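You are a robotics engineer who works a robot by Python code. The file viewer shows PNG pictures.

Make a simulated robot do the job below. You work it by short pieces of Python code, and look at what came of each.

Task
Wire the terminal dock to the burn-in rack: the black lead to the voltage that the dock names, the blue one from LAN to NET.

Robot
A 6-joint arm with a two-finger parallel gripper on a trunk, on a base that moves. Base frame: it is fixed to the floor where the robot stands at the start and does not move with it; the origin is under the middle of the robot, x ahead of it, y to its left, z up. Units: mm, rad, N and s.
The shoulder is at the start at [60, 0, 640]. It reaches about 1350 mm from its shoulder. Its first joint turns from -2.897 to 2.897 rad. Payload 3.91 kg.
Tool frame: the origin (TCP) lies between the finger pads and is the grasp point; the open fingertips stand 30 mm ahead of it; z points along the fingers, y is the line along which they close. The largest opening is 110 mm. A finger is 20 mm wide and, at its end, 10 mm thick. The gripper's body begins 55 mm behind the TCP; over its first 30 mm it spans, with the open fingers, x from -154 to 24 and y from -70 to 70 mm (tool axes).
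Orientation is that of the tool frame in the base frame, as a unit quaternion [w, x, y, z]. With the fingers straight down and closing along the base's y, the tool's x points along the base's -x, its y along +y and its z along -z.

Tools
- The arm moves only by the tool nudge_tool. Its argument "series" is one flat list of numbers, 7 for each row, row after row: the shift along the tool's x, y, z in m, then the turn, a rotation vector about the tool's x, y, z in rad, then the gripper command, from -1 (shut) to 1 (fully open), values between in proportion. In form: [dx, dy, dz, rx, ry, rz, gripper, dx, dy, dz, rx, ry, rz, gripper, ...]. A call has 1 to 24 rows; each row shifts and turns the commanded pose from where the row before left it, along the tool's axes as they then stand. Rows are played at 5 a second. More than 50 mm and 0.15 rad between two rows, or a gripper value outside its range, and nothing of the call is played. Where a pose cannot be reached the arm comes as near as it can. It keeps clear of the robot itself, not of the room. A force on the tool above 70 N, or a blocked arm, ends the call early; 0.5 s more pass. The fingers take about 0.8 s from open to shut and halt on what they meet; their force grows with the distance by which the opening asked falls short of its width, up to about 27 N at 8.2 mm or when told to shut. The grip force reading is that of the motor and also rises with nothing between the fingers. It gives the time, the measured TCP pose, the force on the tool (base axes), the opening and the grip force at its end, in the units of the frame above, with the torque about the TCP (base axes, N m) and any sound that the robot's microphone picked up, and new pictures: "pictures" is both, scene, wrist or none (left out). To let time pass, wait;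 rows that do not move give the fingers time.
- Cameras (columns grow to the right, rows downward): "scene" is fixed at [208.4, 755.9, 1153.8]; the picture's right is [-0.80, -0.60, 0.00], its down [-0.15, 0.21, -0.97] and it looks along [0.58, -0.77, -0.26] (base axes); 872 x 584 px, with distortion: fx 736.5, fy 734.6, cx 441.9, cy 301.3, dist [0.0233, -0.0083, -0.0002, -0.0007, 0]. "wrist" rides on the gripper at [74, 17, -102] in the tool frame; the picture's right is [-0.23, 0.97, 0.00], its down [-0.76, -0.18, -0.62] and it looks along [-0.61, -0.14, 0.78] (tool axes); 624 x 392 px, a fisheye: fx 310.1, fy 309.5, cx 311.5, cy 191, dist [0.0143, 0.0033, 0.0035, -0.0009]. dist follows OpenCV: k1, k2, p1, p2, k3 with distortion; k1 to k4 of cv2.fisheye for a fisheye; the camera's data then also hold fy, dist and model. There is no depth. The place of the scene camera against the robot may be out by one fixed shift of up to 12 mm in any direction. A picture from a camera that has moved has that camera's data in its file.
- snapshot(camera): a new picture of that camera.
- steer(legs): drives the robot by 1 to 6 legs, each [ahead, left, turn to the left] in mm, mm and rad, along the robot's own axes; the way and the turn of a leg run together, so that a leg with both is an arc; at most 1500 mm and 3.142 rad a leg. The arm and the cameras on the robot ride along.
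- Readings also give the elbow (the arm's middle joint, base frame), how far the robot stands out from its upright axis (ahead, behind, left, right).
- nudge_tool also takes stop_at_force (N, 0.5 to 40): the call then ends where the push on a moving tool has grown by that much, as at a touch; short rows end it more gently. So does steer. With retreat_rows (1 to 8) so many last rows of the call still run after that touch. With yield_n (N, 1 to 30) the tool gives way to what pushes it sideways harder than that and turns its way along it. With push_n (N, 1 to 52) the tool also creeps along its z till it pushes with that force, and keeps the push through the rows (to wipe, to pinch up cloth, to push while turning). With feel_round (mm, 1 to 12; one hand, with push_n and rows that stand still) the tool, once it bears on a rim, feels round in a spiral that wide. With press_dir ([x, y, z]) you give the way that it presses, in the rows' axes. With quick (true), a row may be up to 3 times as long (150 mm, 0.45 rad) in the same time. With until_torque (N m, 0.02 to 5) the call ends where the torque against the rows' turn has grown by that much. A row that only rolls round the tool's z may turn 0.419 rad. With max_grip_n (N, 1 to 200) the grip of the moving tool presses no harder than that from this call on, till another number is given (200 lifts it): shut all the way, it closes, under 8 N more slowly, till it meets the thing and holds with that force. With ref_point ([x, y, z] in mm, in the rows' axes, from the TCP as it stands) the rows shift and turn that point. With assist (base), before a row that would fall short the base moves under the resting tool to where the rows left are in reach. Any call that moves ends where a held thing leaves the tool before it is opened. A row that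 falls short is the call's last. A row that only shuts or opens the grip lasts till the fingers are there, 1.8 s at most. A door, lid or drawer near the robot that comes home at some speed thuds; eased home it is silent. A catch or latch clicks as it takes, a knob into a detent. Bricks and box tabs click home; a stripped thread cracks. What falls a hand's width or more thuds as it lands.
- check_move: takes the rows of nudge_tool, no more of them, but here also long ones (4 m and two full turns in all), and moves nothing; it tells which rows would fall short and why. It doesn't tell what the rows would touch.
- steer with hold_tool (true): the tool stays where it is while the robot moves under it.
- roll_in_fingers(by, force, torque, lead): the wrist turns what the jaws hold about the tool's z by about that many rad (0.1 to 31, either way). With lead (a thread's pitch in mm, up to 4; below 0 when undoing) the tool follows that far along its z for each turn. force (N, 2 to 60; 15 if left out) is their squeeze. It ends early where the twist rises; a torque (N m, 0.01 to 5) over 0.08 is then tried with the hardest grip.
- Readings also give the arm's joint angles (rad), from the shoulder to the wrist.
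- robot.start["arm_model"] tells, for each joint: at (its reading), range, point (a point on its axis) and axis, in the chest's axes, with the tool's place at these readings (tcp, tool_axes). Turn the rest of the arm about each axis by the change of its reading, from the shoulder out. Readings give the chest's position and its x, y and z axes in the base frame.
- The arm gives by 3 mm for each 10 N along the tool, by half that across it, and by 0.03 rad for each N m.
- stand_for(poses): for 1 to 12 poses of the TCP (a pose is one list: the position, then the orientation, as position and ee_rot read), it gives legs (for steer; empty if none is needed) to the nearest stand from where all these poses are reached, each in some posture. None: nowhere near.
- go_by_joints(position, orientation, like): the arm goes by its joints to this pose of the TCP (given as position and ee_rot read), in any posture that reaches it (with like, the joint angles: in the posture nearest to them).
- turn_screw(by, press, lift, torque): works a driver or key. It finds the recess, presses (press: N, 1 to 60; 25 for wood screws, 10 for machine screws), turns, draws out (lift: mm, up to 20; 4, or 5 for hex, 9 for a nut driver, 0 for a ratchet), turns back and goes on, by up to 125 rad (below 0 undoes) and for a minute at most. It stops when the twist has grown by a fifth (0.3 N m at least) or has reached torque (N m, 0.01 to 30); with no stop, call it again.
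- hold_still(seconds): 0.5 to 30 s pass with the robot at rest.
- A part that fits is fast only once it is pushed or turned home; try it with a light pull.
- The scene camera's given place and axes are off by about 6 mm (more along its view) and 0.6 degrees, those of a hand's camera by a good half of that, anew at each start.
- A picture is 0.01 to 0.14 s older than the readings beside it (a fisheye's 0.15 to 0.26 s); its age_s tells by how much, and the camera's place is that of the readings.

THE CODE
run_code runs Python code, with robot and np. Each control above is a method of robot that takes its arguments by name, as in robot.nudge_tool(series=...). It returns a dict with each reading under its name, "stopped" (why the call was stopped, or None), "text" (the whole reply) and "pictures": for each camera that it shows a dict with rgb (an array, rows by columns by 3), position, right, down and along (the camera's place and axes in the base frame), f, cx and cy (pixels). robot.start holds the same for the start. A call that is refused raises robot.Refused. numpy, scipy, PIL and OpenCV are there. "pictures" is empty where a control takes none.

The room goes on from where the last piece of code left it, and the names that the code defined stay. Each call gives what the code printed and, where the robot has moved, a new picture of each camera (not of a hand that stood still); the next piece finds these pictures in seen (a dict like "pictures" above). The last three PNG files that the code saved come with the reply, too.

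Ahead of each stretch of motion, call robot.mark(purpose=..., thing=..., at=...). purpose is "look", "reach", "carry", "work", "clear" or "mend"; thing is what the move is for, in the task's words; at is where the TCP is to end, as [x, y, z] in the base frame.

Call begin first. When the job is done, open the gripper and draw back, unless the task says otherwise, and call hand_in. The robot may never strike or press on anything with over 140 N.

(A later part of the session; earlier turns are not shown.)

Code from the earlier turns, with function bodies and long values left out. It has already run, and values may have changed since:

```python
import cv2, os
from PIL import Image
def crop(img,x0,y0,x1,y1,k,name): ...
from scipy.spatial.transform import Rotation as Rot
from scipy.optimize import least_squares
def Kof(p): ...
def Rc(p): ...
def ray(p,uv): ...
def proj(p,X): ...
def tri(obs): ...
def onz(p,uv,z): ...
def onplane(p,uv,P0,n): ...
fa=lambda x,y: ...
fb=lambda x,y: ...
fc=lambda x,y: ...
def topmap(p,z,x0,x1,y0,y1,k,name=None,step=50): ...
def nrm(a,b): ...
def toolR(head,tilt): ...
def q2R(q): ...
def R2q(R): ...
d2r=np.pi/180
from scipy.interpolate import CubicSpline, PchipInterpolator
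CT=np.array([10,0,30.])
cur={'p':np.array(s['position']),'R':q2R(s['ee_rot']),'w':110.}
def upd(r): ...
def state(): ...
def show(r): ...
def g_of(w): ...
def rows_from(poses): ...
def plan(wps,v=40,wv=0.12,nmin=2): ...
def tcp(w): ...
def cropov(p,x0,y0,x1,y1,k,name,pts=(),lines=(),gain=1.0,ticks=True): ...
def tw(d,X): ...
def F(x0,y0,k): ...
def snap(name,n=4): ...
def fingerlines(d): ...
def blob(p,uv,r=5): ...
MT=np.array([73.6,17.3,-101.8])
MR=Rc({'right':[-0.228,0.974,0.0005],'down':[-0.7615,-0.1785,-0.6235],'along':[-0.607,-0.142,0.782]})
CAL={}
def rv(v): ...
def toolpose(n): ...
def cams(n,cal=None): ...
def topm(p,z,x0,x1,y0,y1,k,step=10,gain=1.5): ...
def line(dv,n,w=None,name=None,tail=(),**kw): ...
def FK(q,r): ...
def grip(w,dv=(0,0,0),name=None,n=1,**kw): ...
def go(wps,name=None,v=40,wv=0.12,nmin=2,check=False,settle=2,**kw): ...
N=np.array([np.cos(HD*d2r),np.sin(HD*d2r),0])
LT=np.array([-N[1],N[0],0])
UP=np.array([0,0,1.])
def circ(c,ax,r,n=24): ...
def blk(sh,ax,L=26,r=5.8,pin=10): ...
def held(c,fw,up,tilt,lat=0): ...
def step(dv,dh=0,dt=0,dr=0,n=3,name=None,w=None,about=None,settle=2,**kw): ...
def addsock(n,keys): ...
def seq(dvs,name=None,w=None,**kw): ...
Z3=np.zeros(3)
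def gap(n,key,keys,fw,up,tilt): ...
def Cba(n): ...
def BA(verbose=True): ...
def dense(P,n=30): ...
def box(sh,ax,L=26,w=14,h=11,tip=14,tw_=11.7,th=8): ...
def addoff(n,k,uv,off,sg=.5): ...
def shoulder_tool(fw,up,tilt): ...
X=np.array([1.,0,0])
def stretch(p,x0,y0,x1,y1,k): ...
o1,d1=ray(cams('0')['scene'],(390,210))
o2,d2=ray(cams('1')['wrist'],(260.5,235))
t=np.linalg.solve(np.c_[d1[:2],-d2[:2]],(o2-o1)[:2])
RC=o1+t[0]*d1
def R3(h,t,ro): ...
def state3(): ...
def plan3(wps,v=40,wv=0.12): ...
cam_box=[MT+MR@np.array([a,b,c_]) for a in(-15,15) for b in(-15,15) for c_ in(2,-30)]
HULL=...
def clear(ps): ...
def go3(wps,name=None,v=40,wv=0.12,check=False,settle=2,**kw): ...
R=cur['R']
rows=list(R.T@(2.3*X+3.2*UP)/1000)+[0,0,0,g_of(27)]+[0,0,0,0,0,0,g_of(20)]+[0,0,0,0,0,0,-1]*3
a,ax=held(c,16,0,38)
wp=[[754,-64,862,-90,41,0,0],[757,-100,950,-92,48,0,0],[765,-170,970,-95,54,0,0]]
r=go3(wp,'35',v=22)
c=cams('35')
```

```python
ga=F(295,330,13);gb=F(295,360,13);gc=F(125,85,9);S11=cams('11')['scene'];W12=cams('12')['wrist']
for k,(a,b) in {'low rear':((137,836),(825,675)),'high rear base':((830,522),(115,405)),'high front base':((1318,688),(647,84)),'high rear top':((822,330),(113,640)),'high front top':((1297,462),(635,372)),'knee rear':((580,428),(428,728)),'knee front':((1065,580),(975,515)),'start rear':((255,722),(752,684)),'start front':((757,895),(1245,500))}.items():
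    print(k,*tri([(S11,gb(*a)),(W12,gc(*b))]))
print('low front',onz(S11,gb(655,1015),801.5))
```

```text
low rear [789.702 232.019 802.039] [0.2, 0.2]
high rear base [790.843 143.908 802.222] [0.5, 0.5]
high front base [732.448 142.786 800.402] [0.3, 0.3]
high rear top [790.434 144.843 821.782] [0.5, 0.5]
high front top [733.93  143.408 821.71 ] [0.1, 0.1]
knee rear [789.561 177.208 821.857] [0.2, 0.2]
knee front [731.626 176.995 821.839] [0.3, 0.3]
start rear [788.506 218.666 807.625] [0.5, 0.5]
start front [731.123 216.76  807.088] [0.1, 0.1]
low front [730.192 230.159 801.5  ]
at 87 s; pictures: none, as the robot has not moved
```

```python
G0=np.array([760.7,187.2,800.0]);GY0=1.2
GM={'lr':[30,44,2],'lf':[-30,44,2],'hrb':[30,-44,0],'hfb':[-28,-44,2],'hrt':[29,-44,22],'hft':[-29,-44,22],'kr':[29,-10,22],'kf':[-29,-10,22],'sr':[29,30.5,7.5],'sf':[-29,30.5,7.5]}
def gridlines(p,R):
    L=[[[30,44,2],[-30,44,2],[-30,-44,2],[30,-44,2],[30,44,2]]]+[[[sx,-44,0],[sx,-44,22],[sx,-10,22],[sx,30.5,7.5],[sx,30.5,0],[sx,-44,0]] for sx in(29.5,-29.5)]
    return [p+np.array(l,float)@R.T for l in L]
def fitgrid(obs,x0):
    def res(x): return np.ravel([proj(cam,x[:3]+rv(x[3:])@np.array(GM[k] if isinstance(k,str) else k,float))-uv for cam,k,uv in obs])
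    o=least_squares(res,x0,x_scale=[1,1,1,.02,.02,.02]);R=rv(o.x[3:])
    print('grid',o.x[:3],'ypr',Rot.from_matrix(R).as_euler('ZYX',degrees=True),'rms',np.sqrt(np.mean(o.fun**2)));return o.x[:3],R
S=c['scene']
ob=[(S,'hrt',ga(310,640)),(S,'lr',ga(722,942)),(S,'hft',ga(735,226)),(S,'lf',ga(1190,464)),(S,'hfb',ga(843,375)),(S,'kf',ga(858,265)),(S,'sr',ga(648,862))]
for z0,ry in((830,.3),(840,-.3)):
    gp,gR=fitgrid(ob,[790,160,z0,ry,0,1.6])
    for k in GM: print('  ',k,gp+gR@np.array(GM[k],float))
cropov(c['scene'],295,330,405,420,12,'a.png',gain=1.9,lines=gridlines(gp,gR));
print(onz(S,ga(730,1110),800),onz(S,ga(1190,900),800),onz(S,ga(480,880),800))
```

```text
grid [806.23  128.872 819.798] ypr [70.979 35.711 13.631] rms 0.34564068386001945
   lr [776.531 172.478 812.285]
   lf [760.653 126.42  847.307]
   hrb [852.622 132.243 793.867]
   hfb [838.089  88.639 829.3  ]
   hrt [861.326 141.583 811.811]
   hft [845.978  97.06  845.666]
   kr [831.612 156.774 818.318]
   kf [816.264 112.251 852.172]
   sr [790.306 168.206 814.625]
   sf [774.958 123.683 848.48 ]
grid [806.23  128.872 819.798] ypr [70.979 35.711 13.631] rms 0.3456406838599879
   lr [776.531 172.478 812.285]
   lf [760.653 126.42  847.307]
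   hrb [852.622 132.243 793.867]
   hfb [838.089  88.639 829.3  ]
   hrt [861.326 141.583 811.811]
   hft [845.978  97.06  845.666]
   kr [831.612 156.774 818.318]
   kf [816.264 112.251 852.172]
   sr [790.306 168.206 814.625]
   sf [774.958 123.683 848.48 ]
[769.348 179.89  800.   ] [768.929 117.803 800.   ] [825.141 155.014 800.   ]
at 87 s; pictures: a.png
```

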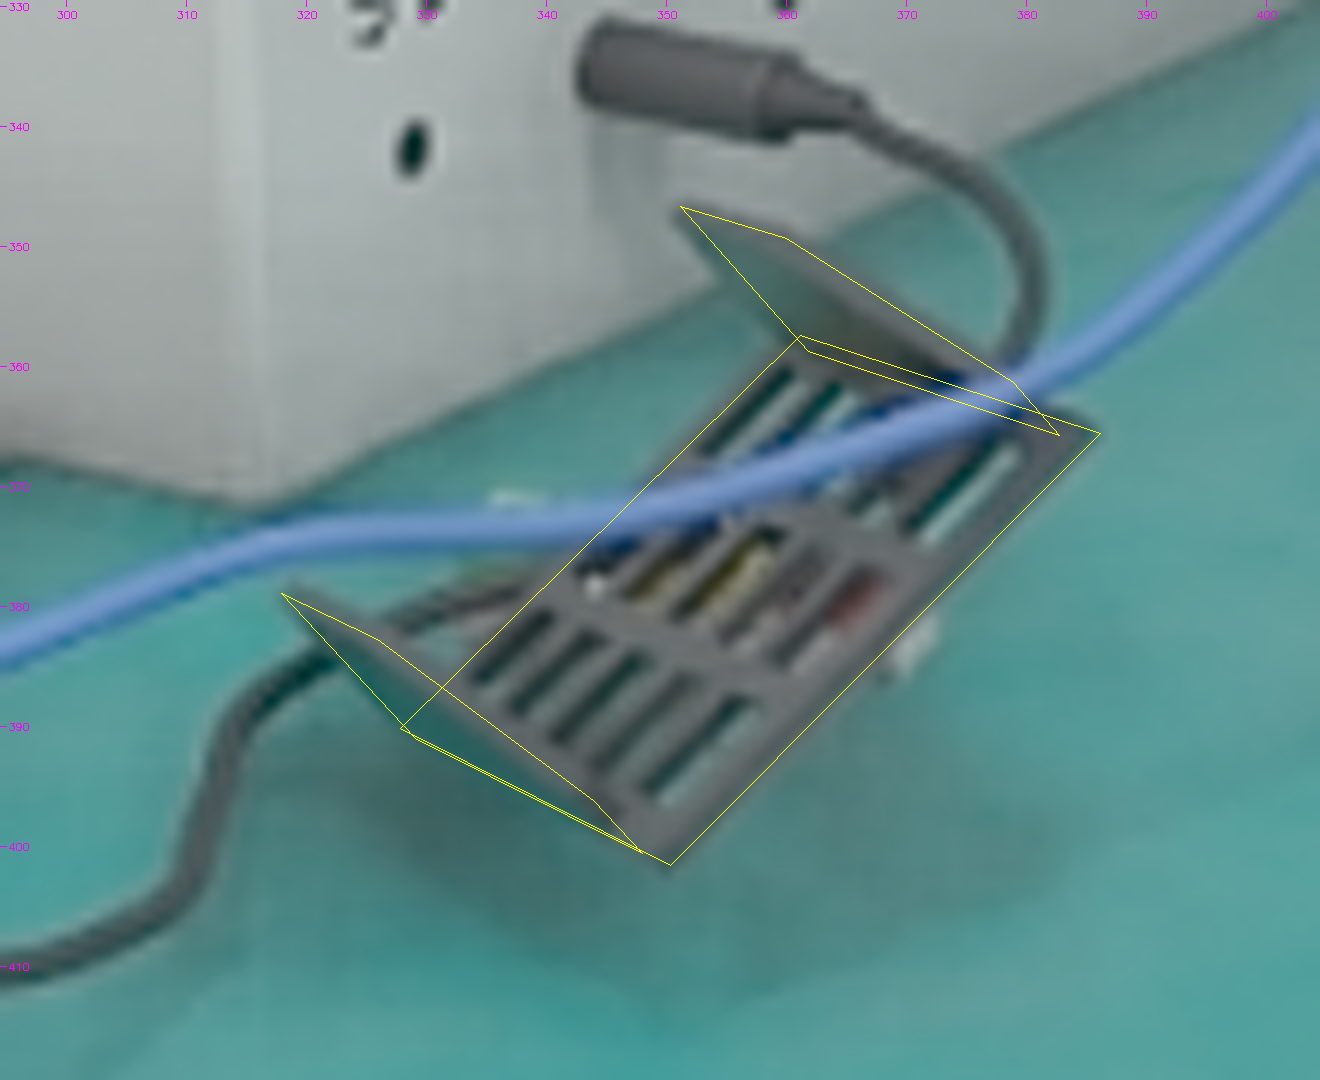

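```python
robot.mark(purpose='mend',thing='blue lead: let the caught grid down and free the lead',at=tcp([700,-95,985,-92,58]))
wp=[[735,-140,965,-94,55,0,0],[700,-95,985,-92,58,0,0]]
go3(wp,check=True,v=9)
r=go3(wp,'36',v=9)
c=cams('36')
cropov(c['scene'],200,200,600,470,3.5,'a.png',gain=1.4)
cropov(c['scene'],285,335,425,445,10,'b.png',gain=1.9);
```

```text
hull: above bench 169, to side wall 57, to back wall 180
16 every row is in reach
t 90.2 C [700.522 -94.532 986.741] head -92.13 tilt 57.77 roll 0.16 F [0.1, -0.2, 0.0] T [0.0, -0.01, -0.04] w 10.7 gf 27.1 stop None
    mean force: [-0.46, -0.11, -0.07]
    joint angles: [-0.15, 0.108, 0.0, 1.733, -0.981, 1.576, 1.904]
    joints allow a turn about the tool's z of: [1.047, -4.887]
  state [700.522 -94.532 986.741 -92.134  57.768   0.159   0.   ]
at 90 s; pictures: scene, wrist, a.png, b.png
```

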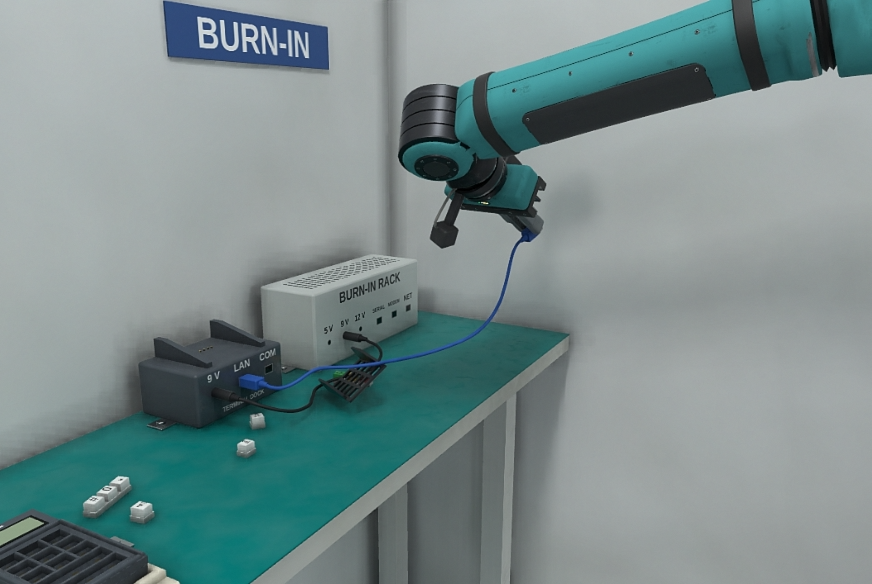

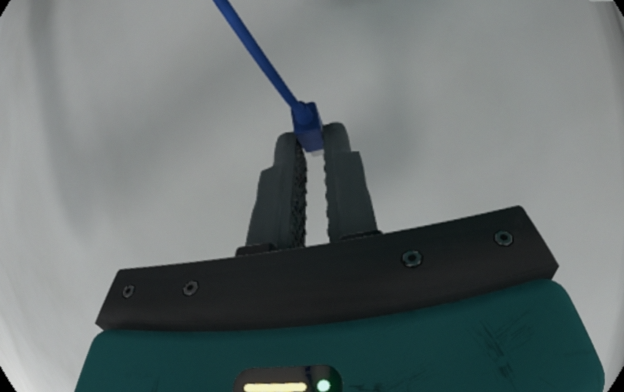

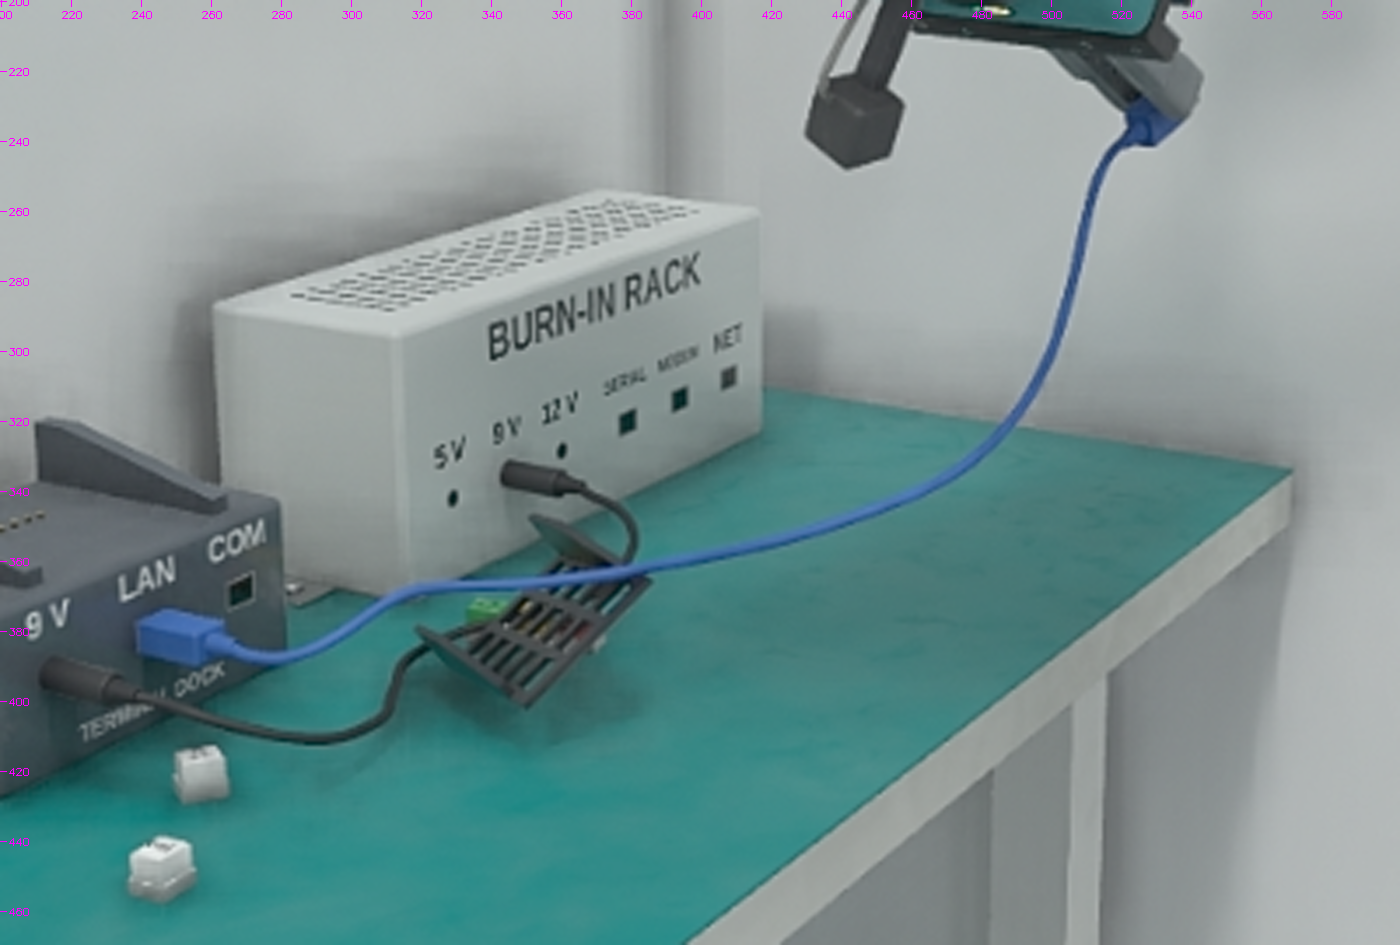

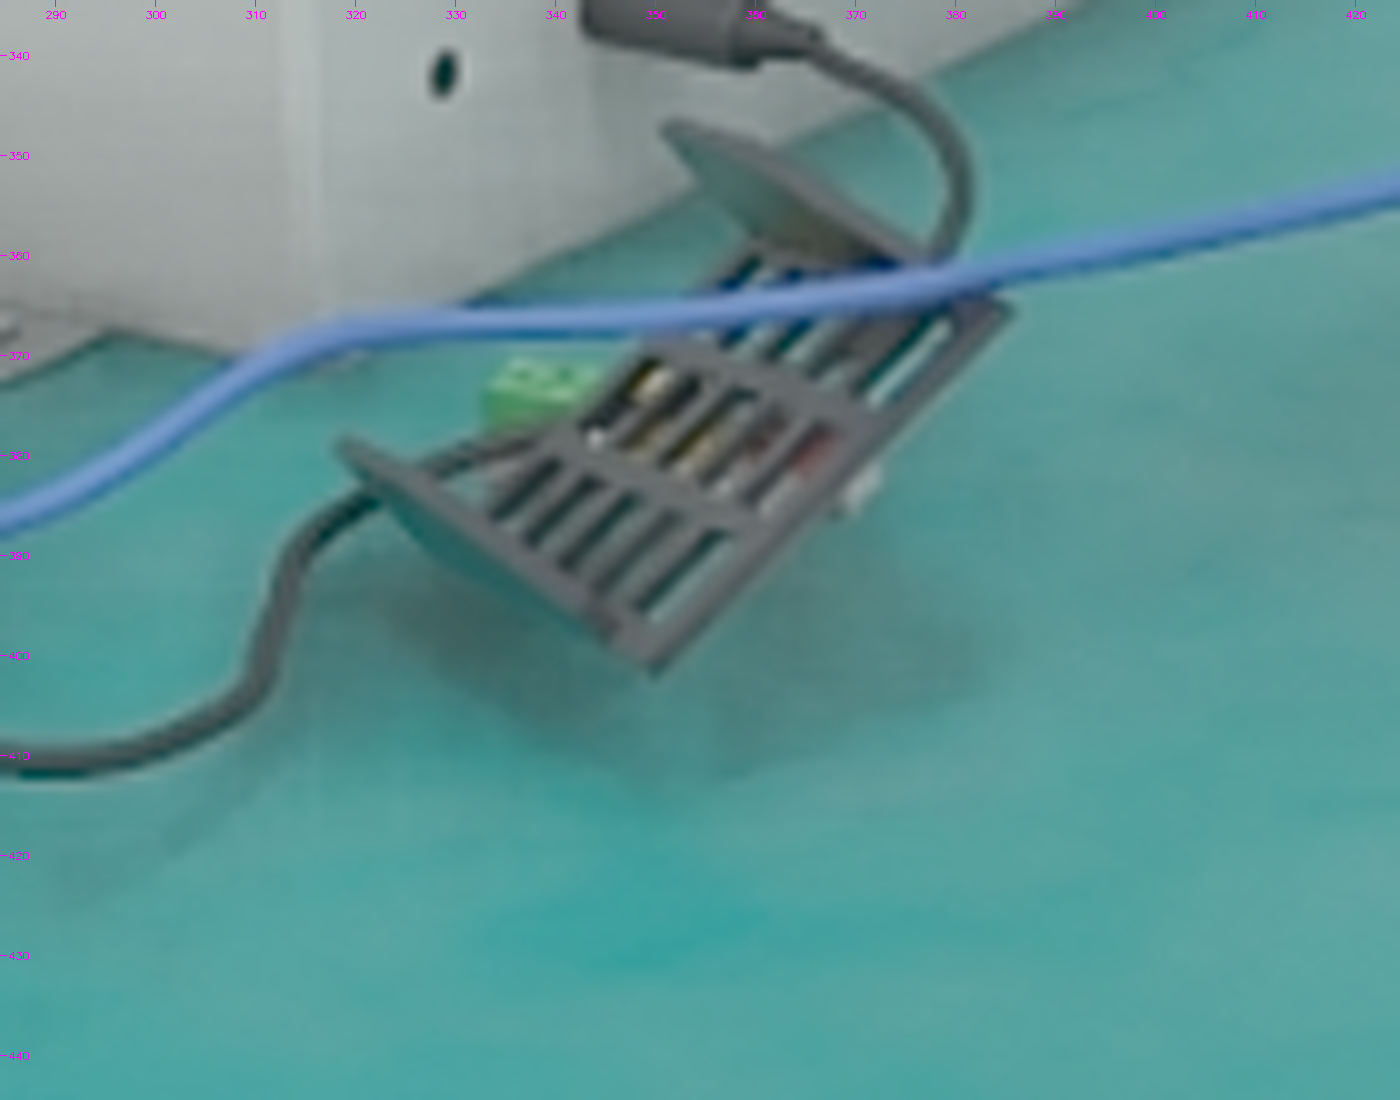

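```python
robot.mark(purpose='mend',thing='blue lead: lift it off the grid',at=tcp([715,-30,1170,-88,78]))
wp=[[700,-50,1080,-90,70,0,0],[715,-30,1170,-88,78,0,0]]
go3(wp,check=True,v=16)
r=go3(wp,'37',v=16)
c=cams('37')
cropov(c['scene'],235,300,425,445,7,'b.png',gain=1.9);
```

```text
hull: above bench 185, to side wall 156, to back wall 221
17 every row is in reach
t 94.7 C [ 713.544  -31.933 1169.52 ] head -88.14 tilt 78.29 roll -0.15 F [0.3, 0.3, -0.2] T [0.02, 0.01, 0.0] w 10.7 gf 27.0 stop None
    mean force: [0.17, 0.04, -0.33]
    joint angles: [-0.297, 0.127, 0.0, 1.515, -1.34, 1.812, 1.698]
    joints allow a turn about the tool's z of: [1.047, -4.363]
  state [ 713.544  -31.933 1169.52   -88.142   78.291   -0.155    0.   ]
at 95 s; pictures: scene, wrist, b.png
```

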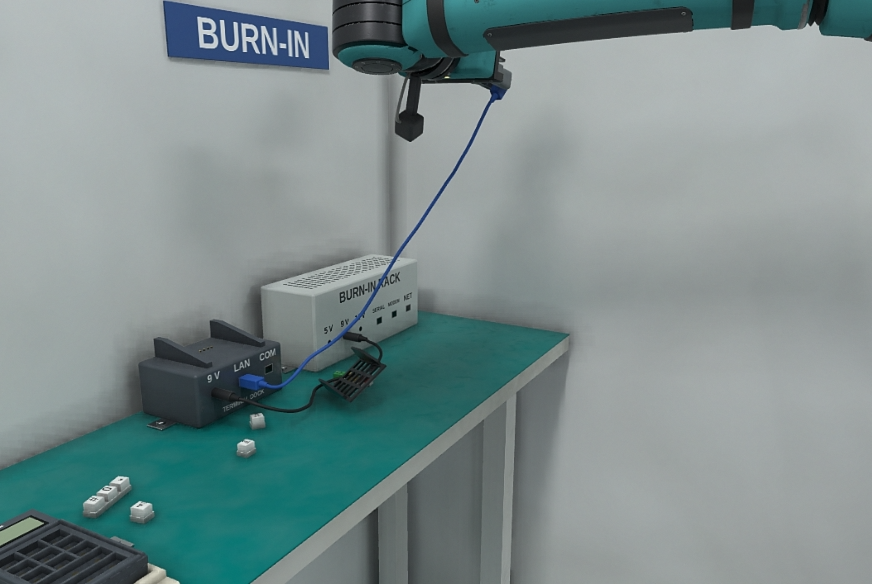

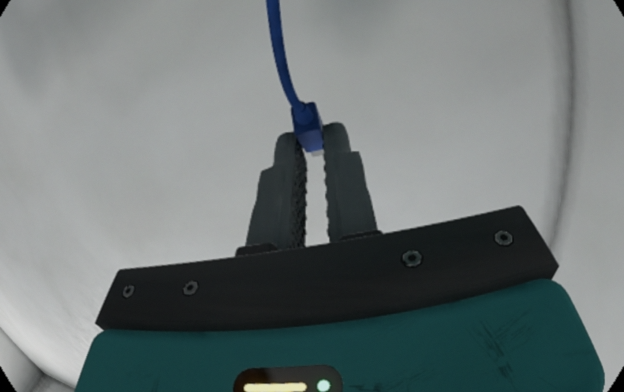

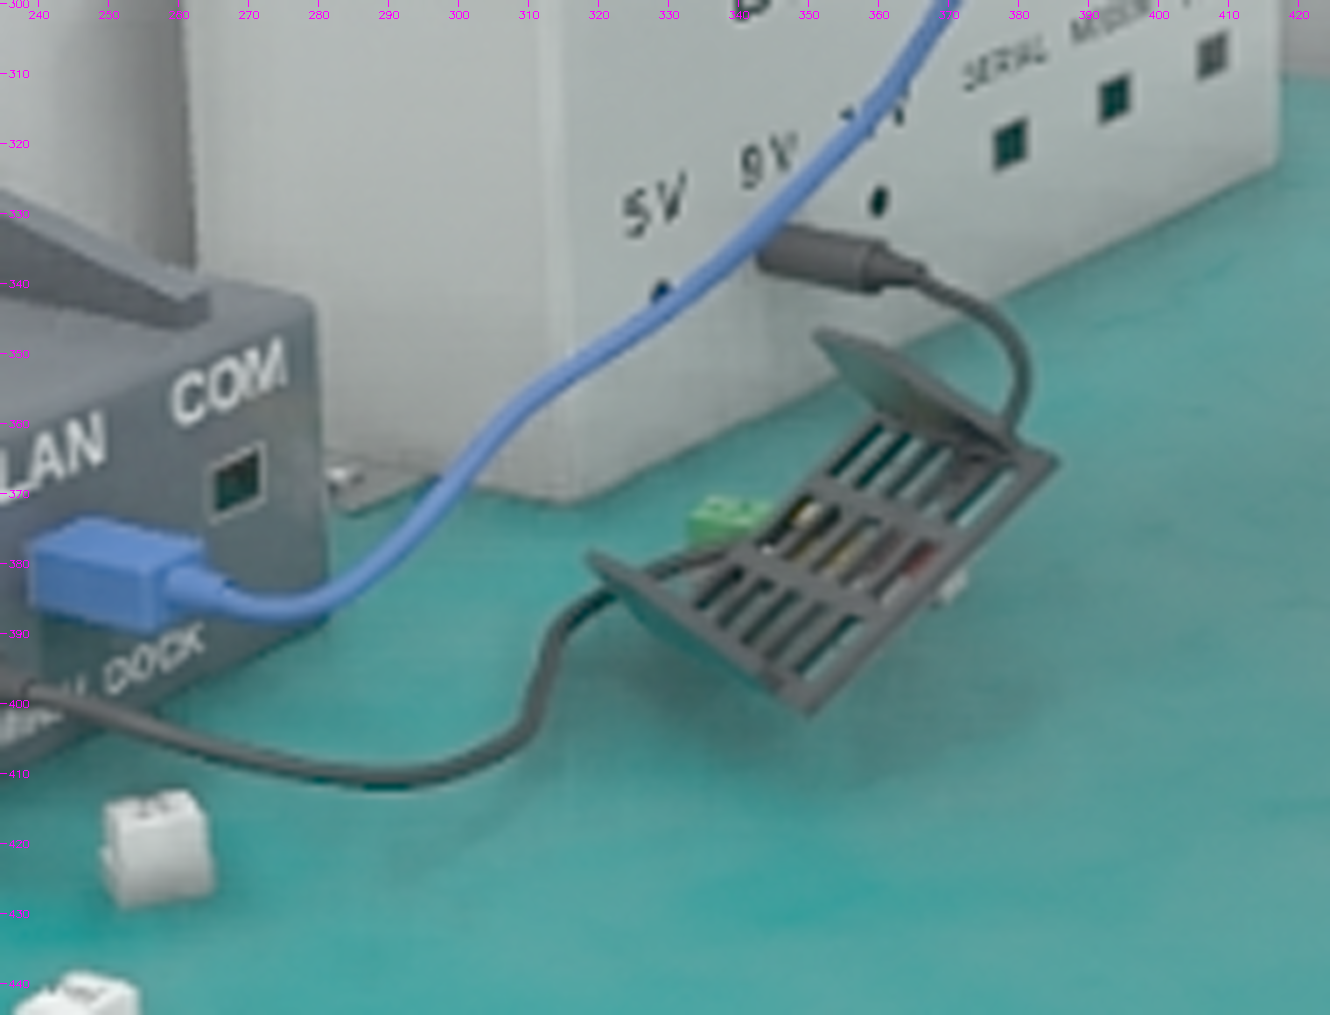

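```python
rs=[ray(cams('0')['scene'],(390,210)),ray(cams('1')['wrist'],(260.5,235))]
g=cams('37')['wrist']['rgb'].astype(float).mean(2)
for v in(60,100,140):
    row=cv2.GaussianBlur(g[v-3:v+4,550:595],(0,0),1.2).mean(0);rs.append(ray(cams('37')['wrist'],(550+np.argmin(row),v)))
A_=np.array([[-d[1],d[0]]/np.hypot(d[0],d[1]) for o,d in rs]);b_=np.array([a@o[:2] for a,(o,d) in zip(A_,rs)]);xy=np.linalg.lstsq(A_,b_,rcond=None)[0]
RC=np.r_[xy,900];print(RC,A_@xy-b_,(RC-CAL['P']['corner'])@LT,(RC-CAL['P']['NET'])@N)
T38=toolR(0,38*d2r)
def R3(h,p,ro): return Rot.from_euler('ZYX',[h,-p,ro],degrees=True).as_matrix()@T38   # heading, pitch and roll of the plug's axis
def state3():
    e=Rot.from_matrix(cur['R']@T38.T).as_euler('ZYX',degrees=True);return np.r_[cur['p']+cur['R']@CT,e[0],-e[1],e[2],cur['w']]
print(state3())
wp=[[805,-97,1115,-88,36,30,0],[868,-165,1010,-88,28,62,0],[864,-165,905,-89,12,58,0],[850,-152,828,-90,0,34,0]]
go3(wp,check=True,v=26,wv=0.13)
im=[cropov(cams(n)['wrist'],270,85,350,175,8,None,gain=1.9) for n in('34','37')];Image.fromarray(np.hstack(im)).save('a.png')
```

```text
[1049.859 -220.485  900.   ] [ 0.475  0.251  0.148 -1.547  0.676] 0.558819604812123 101.7103598188311
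[ 713.544  -31.933 1169.52   -88.01    40.291   -0.203    0.   ]
hull: above bench 37, to side wall 28, to back wall 155
22 would fall short: row 12 (row 12: joint 6 at its end (1 is at the shoulder); short by 27.0 mm and 0.052 rad; another posture of the arm reaches the last pose; with assist the robot looks for a place from which the rows are in reach)
at 95 s; pictures: scene, wrist, a.png
```

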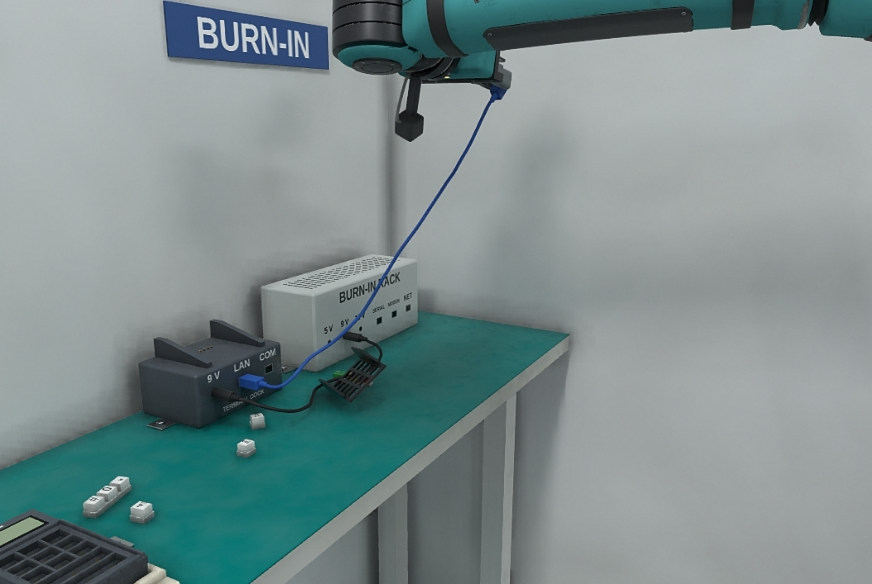

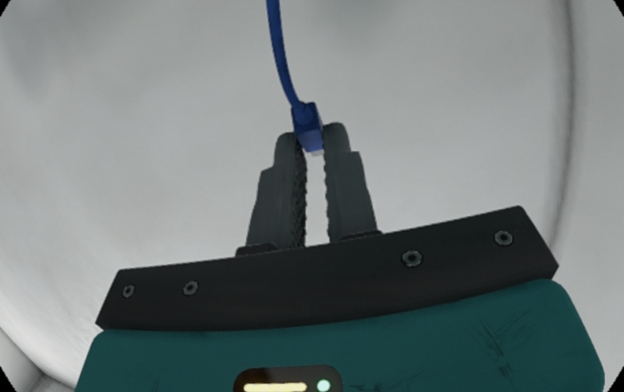

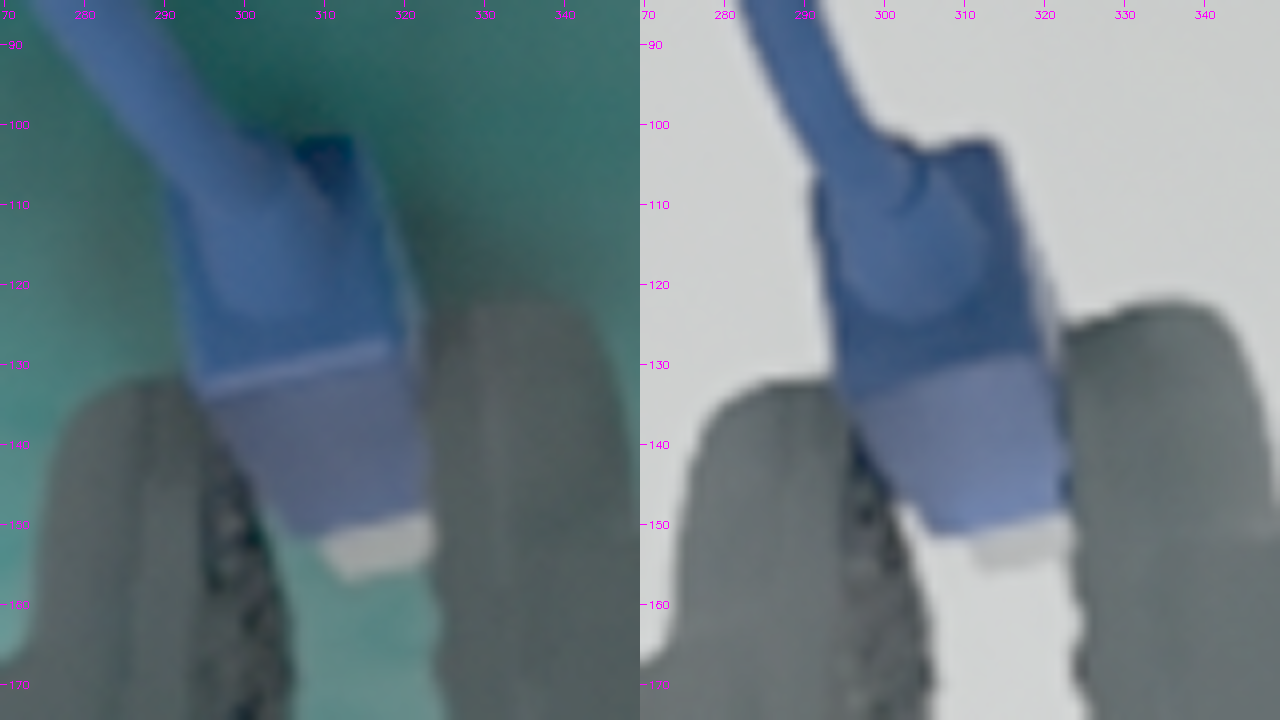

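```python
def IK(p,R,q0):
    idx=[0,1,3,4,5,6]
    def res(x):
        q=np.zeros(7);q[idx]=x;p2,R2=FK(q,cur['r']);return np.r_[p2-p+[2.8,1.4,-1.8],300*Rot.from_matrix(R2@R.T).as_rotvec()]
    q=np.zeros(7);q[idx]=least_squares(res,np.array(q0)[idx]).x;return q
def joints(ps):
    q=cur['r']['joint angles'];out=[]
    for p,R,w in ps: q=IK(p,R,q);out.append(q)
    return np.array(out)
for wp in ([[805,-97,1115,-86,36,20,0],[868,-165,1010,-84,28,40,0],[864,-163,905,-84,12,42,0],[850,-148,828,-84,0,33,0]],):
    ps=plan3(wp,26,0.13);print(joints(ps));go3(wp,check=True,v=26,wv=0.13)
clear([(np.array([838,-143,801])-R3(-84,0,0)@CT,R3(-84,0,0),0)])
```

```text
[[-0.288  0.13   0.     1.514 -1.342  1.782  1.712]
 [-0.271  0.131  0.     1.521 -1.341  1.718  1.747]
 [-0.245  0.132  0.     1.535 -1.342  1.621  1.802]
 [-0.218  0.132  0.     1.554 -1.344  1.523  1.863]
 [-0.19   0.131  0.     1.579 -1.351  1.424  1.928]
 [-0.16   0.129  0.     1.608 -1.364  1.324  1.999]
 [-0.129  0.128  0.     1.639 -1.386  1.225  2.076]
 [-0.097  0.129  0.     1.67  -1.418  1.129  2.159]
 [-0.066  0.132  0.     1.701 -1.457  1.04   2.249]
 [-0.038  0.137  0.     1.732 -1.499  0.961  2.344]
 [-0.018  0.144  0.     1.764 -1.528  0.903  2.431]
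 [-0.01   0.149  0.     1.792 -1.517  0.867  2.485]
 [-0.001  0.154  0.     1.815 -1.481  0.825  2.524]
 [ 0.009  0.159  0.     1.836 -1.434  0.78   2.551]
 [ 0.02   0.166  0.     1.855 -1.383  0.734  2.57 ]
 [ 0.028  0.175  0.     1.869 -1.309  0.7    2.551]
 [ 0.032  0.188  0.     1.869 -1.177  0.692  2.457]
 [ 0.033  0.198  0.     1.865 -1.074  0.697  2.371]
 [ 0.035  0.204  0.     1.863 -1.022  0.701  2.326]]
hull: above bench 39, to side wall 24, to back wall 153
21 every row is in reach
hull: above bench 49, to side wall 28, to back wall 126
at 95 s; pictures: scene, wrist
```

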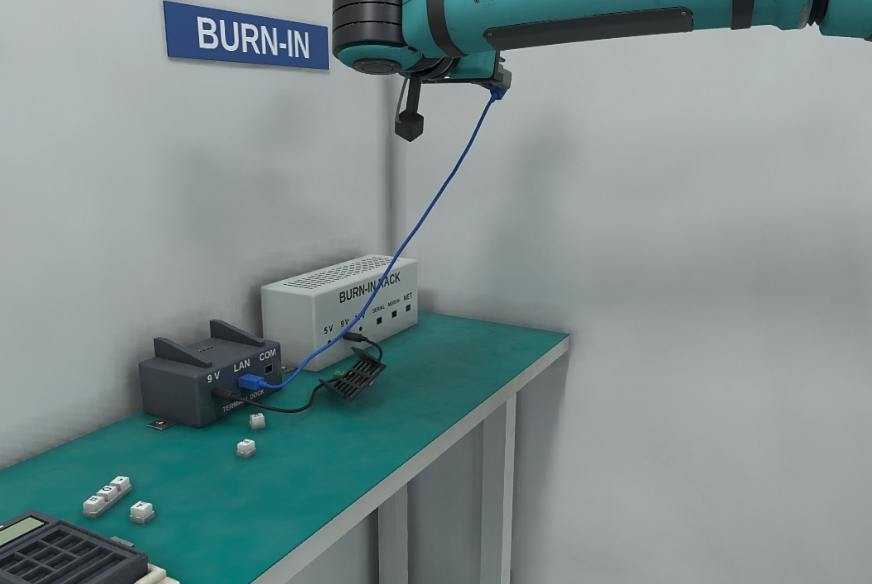

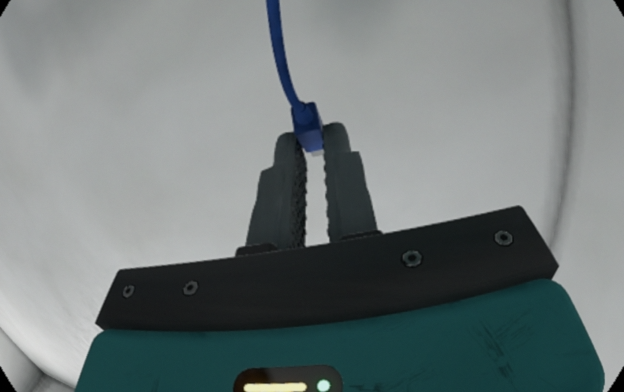

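```python
robot.mark(purpose='mend',thing='blue lead: lay it behind the grid and set its plug down flat',at=tcp([850,-148,808,-84,38]))
wp=[[808,-100,1118,-86,36,20,0],[872,-167,1015,-84,28,40,0],[872,-168,965,-84,21,42,0]]
go3(wp,check=True,v=24,wv=0.12)
r=go3(wp,'38',v=24,wv=0.12)
c=cams('38')
cropov(c['scene'],235,280,445,445,6,'b.png',gain=1.7);
```

```text
hull: above bench 139, to side wall 46, to back wall 149
18 every row is in reach
t 98.9 C [ 873.458 -166.727  963.113] head -66.16 tilt 69.91 roll 38.82 F [0.2, -0.1, 0.1] T [0.02, 0.01, 0.03] w 10.7 gf 27.1 stop None
    mean force: [-0.14, 0.08, -0.12]
    joint angles: [0.005, 0.157, 0.0, 1.805, -1.473, 0.805, 2.527]
    joints allow a turn about the tool's z of: [0.349, -5.411]
  state [ 873.458 -166.727  963.113  -83.764   20.602   42.042    0.   ]
at 99 s; pictures: scene, wrist, b.png
```

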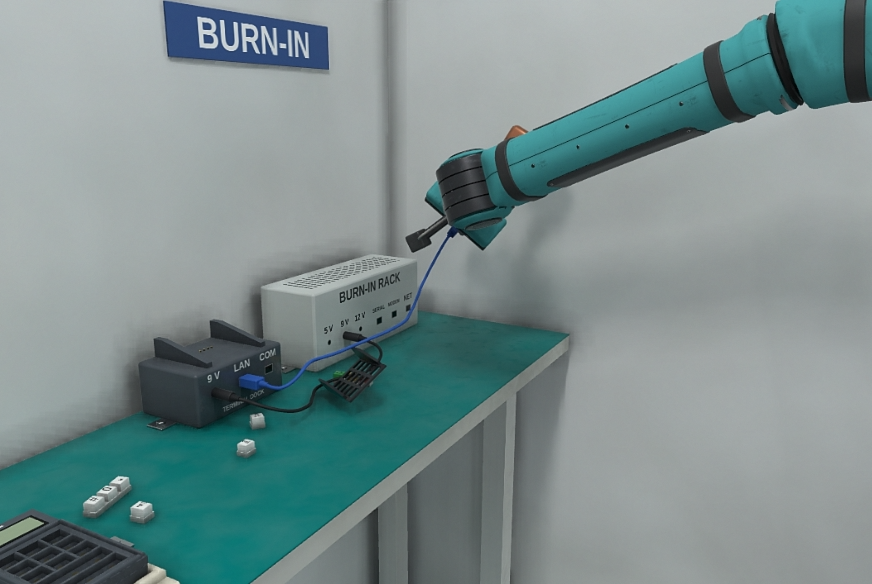

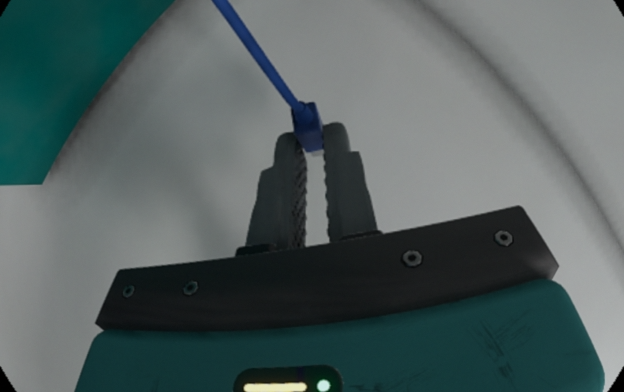

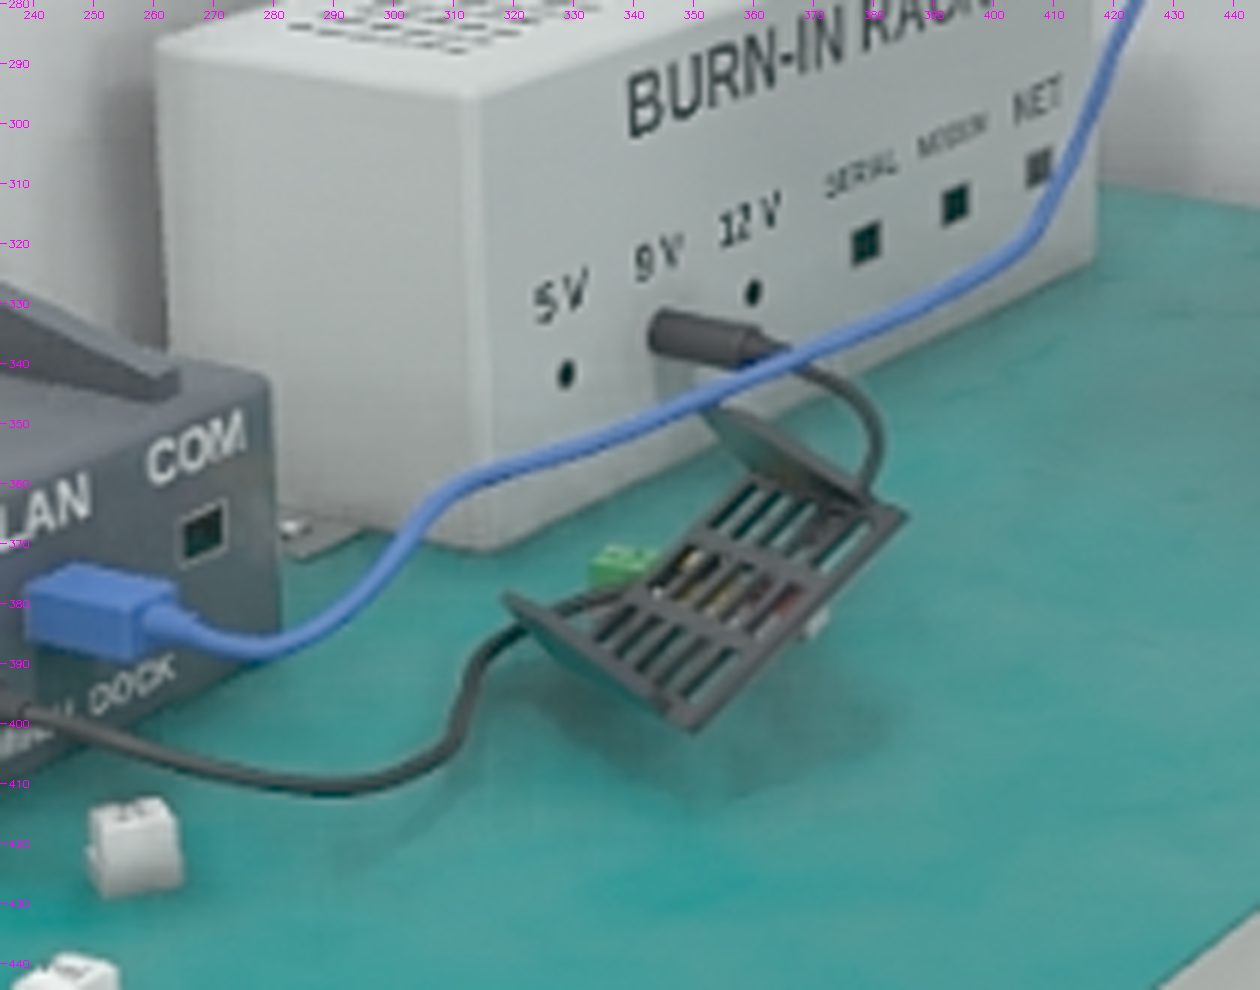

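```python
wp=[[870,-165,900,-84,10,41,0],[854,-152,826,-84,0,33,0]]
go3(wp,check=True,v=16,wv=0.1)
r=go3(wp,'39',v=16,wv=0.1)
c=cams('39')
cropov(c['scene'],235,280,505,445,5,'b.png',gain=1.7);
```

```text
hull: above bench 37, to side wall 20, to back wall 152
13 every row is in reach
t 101.6 C [ 853.473 -151.004  827.518] head -83.76 tilt 43.04 roll 32.98 F [0.2, 0.2, 0.5] T [-0.04, 0.0, 0.0] w 10.7 gf 27.2 stop None
    mean force: [-0.36, 0.04, -0.43]
    joint angles: [0.04, 0.209, 0.0, 1.855, -1.021, 0.696, 2.321]
    joints allow a turn about the tool's z of: [0.698, -5.236]
  state [ 853.473 -151.004  827.518  -83.802    0.064   32.985    0.   ]
at 102 s; pictures: scene, wrist, b.png
```

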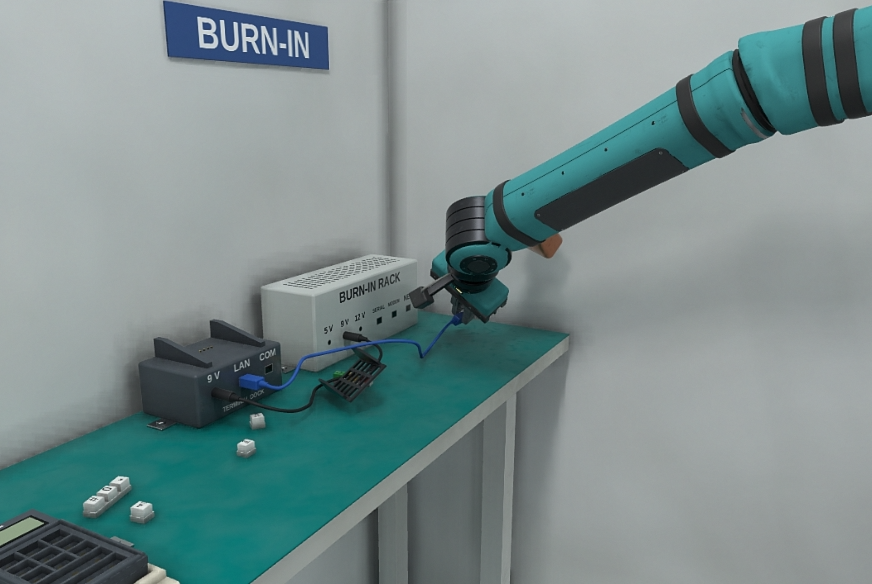

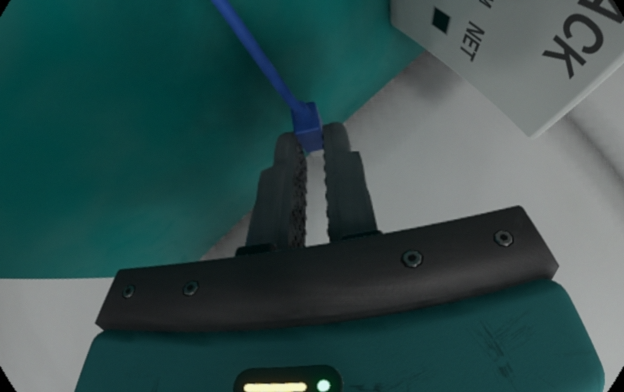

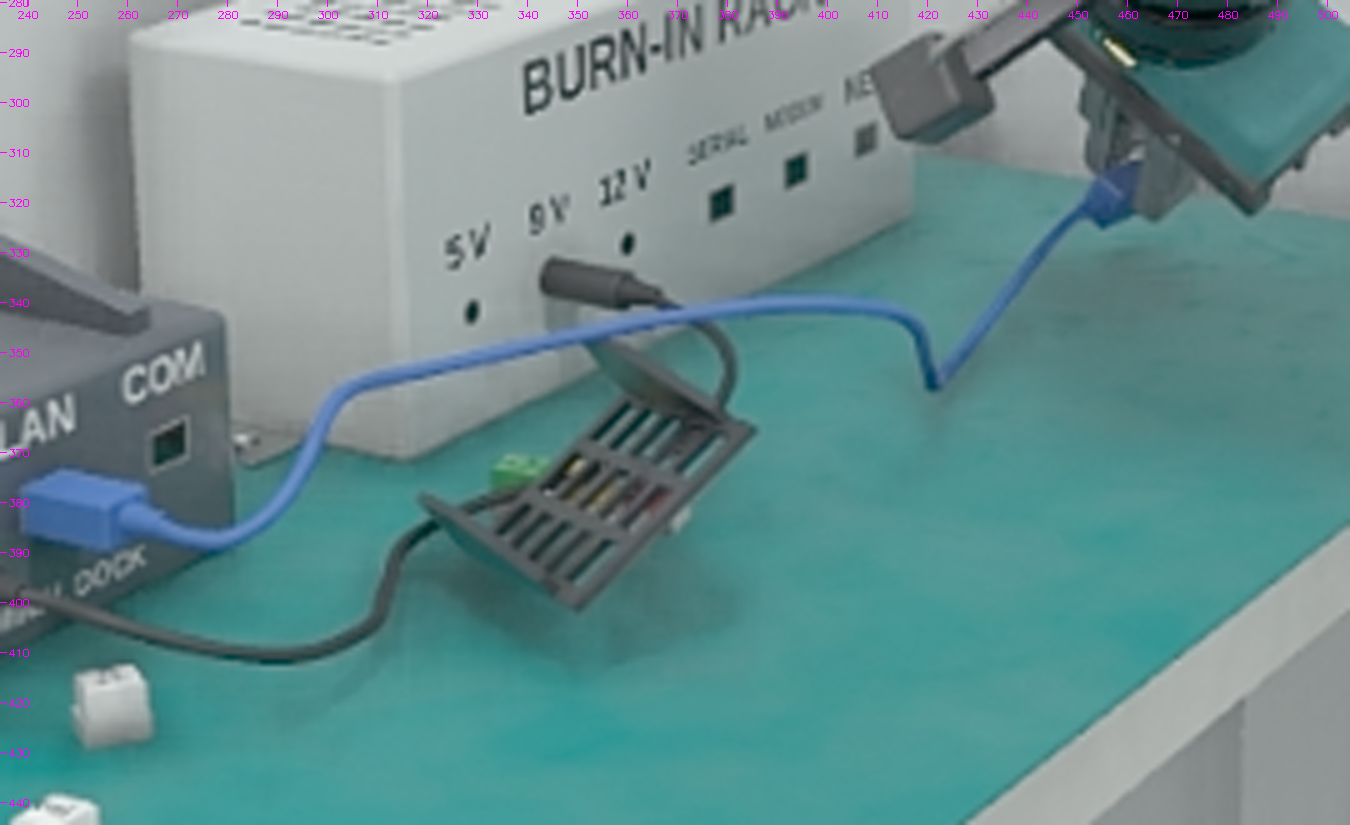

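```python
r=seq([-4*UP]*3+[-1.2*UP]*7,stop_at_force=2.0)
assert r['stopped']
snap('40')
r=seq([1.6*UP,Z3,Z3,Z3],w=17,name='41')
im=[cropov(cams(n)['wrist'],265,80,355,180,8,None,gain=1.7) for n in('40','41')];Image.fromarray(np.hstack(im)).save('a.png')
cropov(cams('41')['scene'],235,280,505,445,5,'b.png',gain=1.7);
```

```text
t 104.2 C [ 853.572 -151.829  809.325] head -83.93 tilt 43.01 roll 33.04 F [1.4, 0.3, 1.7] T [0.01, -0.06, 0.04] w 10.7 gf 26.9 stop stopped in row 10: the force on the tool changed by as much as was asked; the commanded pose now lies on the row's line, as far along as the tool got
    joint angles: [0.038, 0.222, 0.0, 1.876, -1.058, 0.681, 2.368]
    joints allow a turn about the tool's z of: [0.524, -5.236]
    stopped in row 10: the force on the tool changed by as much as was asked; the commanded pose now lies on the row's line, as far along as the tool got
t 105.0 C [ 853.404 -151.56   811.423] head -83.85 tilt 42.94 roll 33.07 F [0.6, -0.3, -0.5] T [-0.01, 0.02, 0.01] w 16.9 gf 0.0 stop None
    mean force: [-0.07, 0.21, -0.34]
    joint angles: [0.038, 0.222, 0.0, 1.873, -1.052, 0.682, 2.363]
    joints allow a turn about the tool's z of: [0.524, -5.236]
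at 105 s; pictures: scene, wrist, a.png, b.png
```

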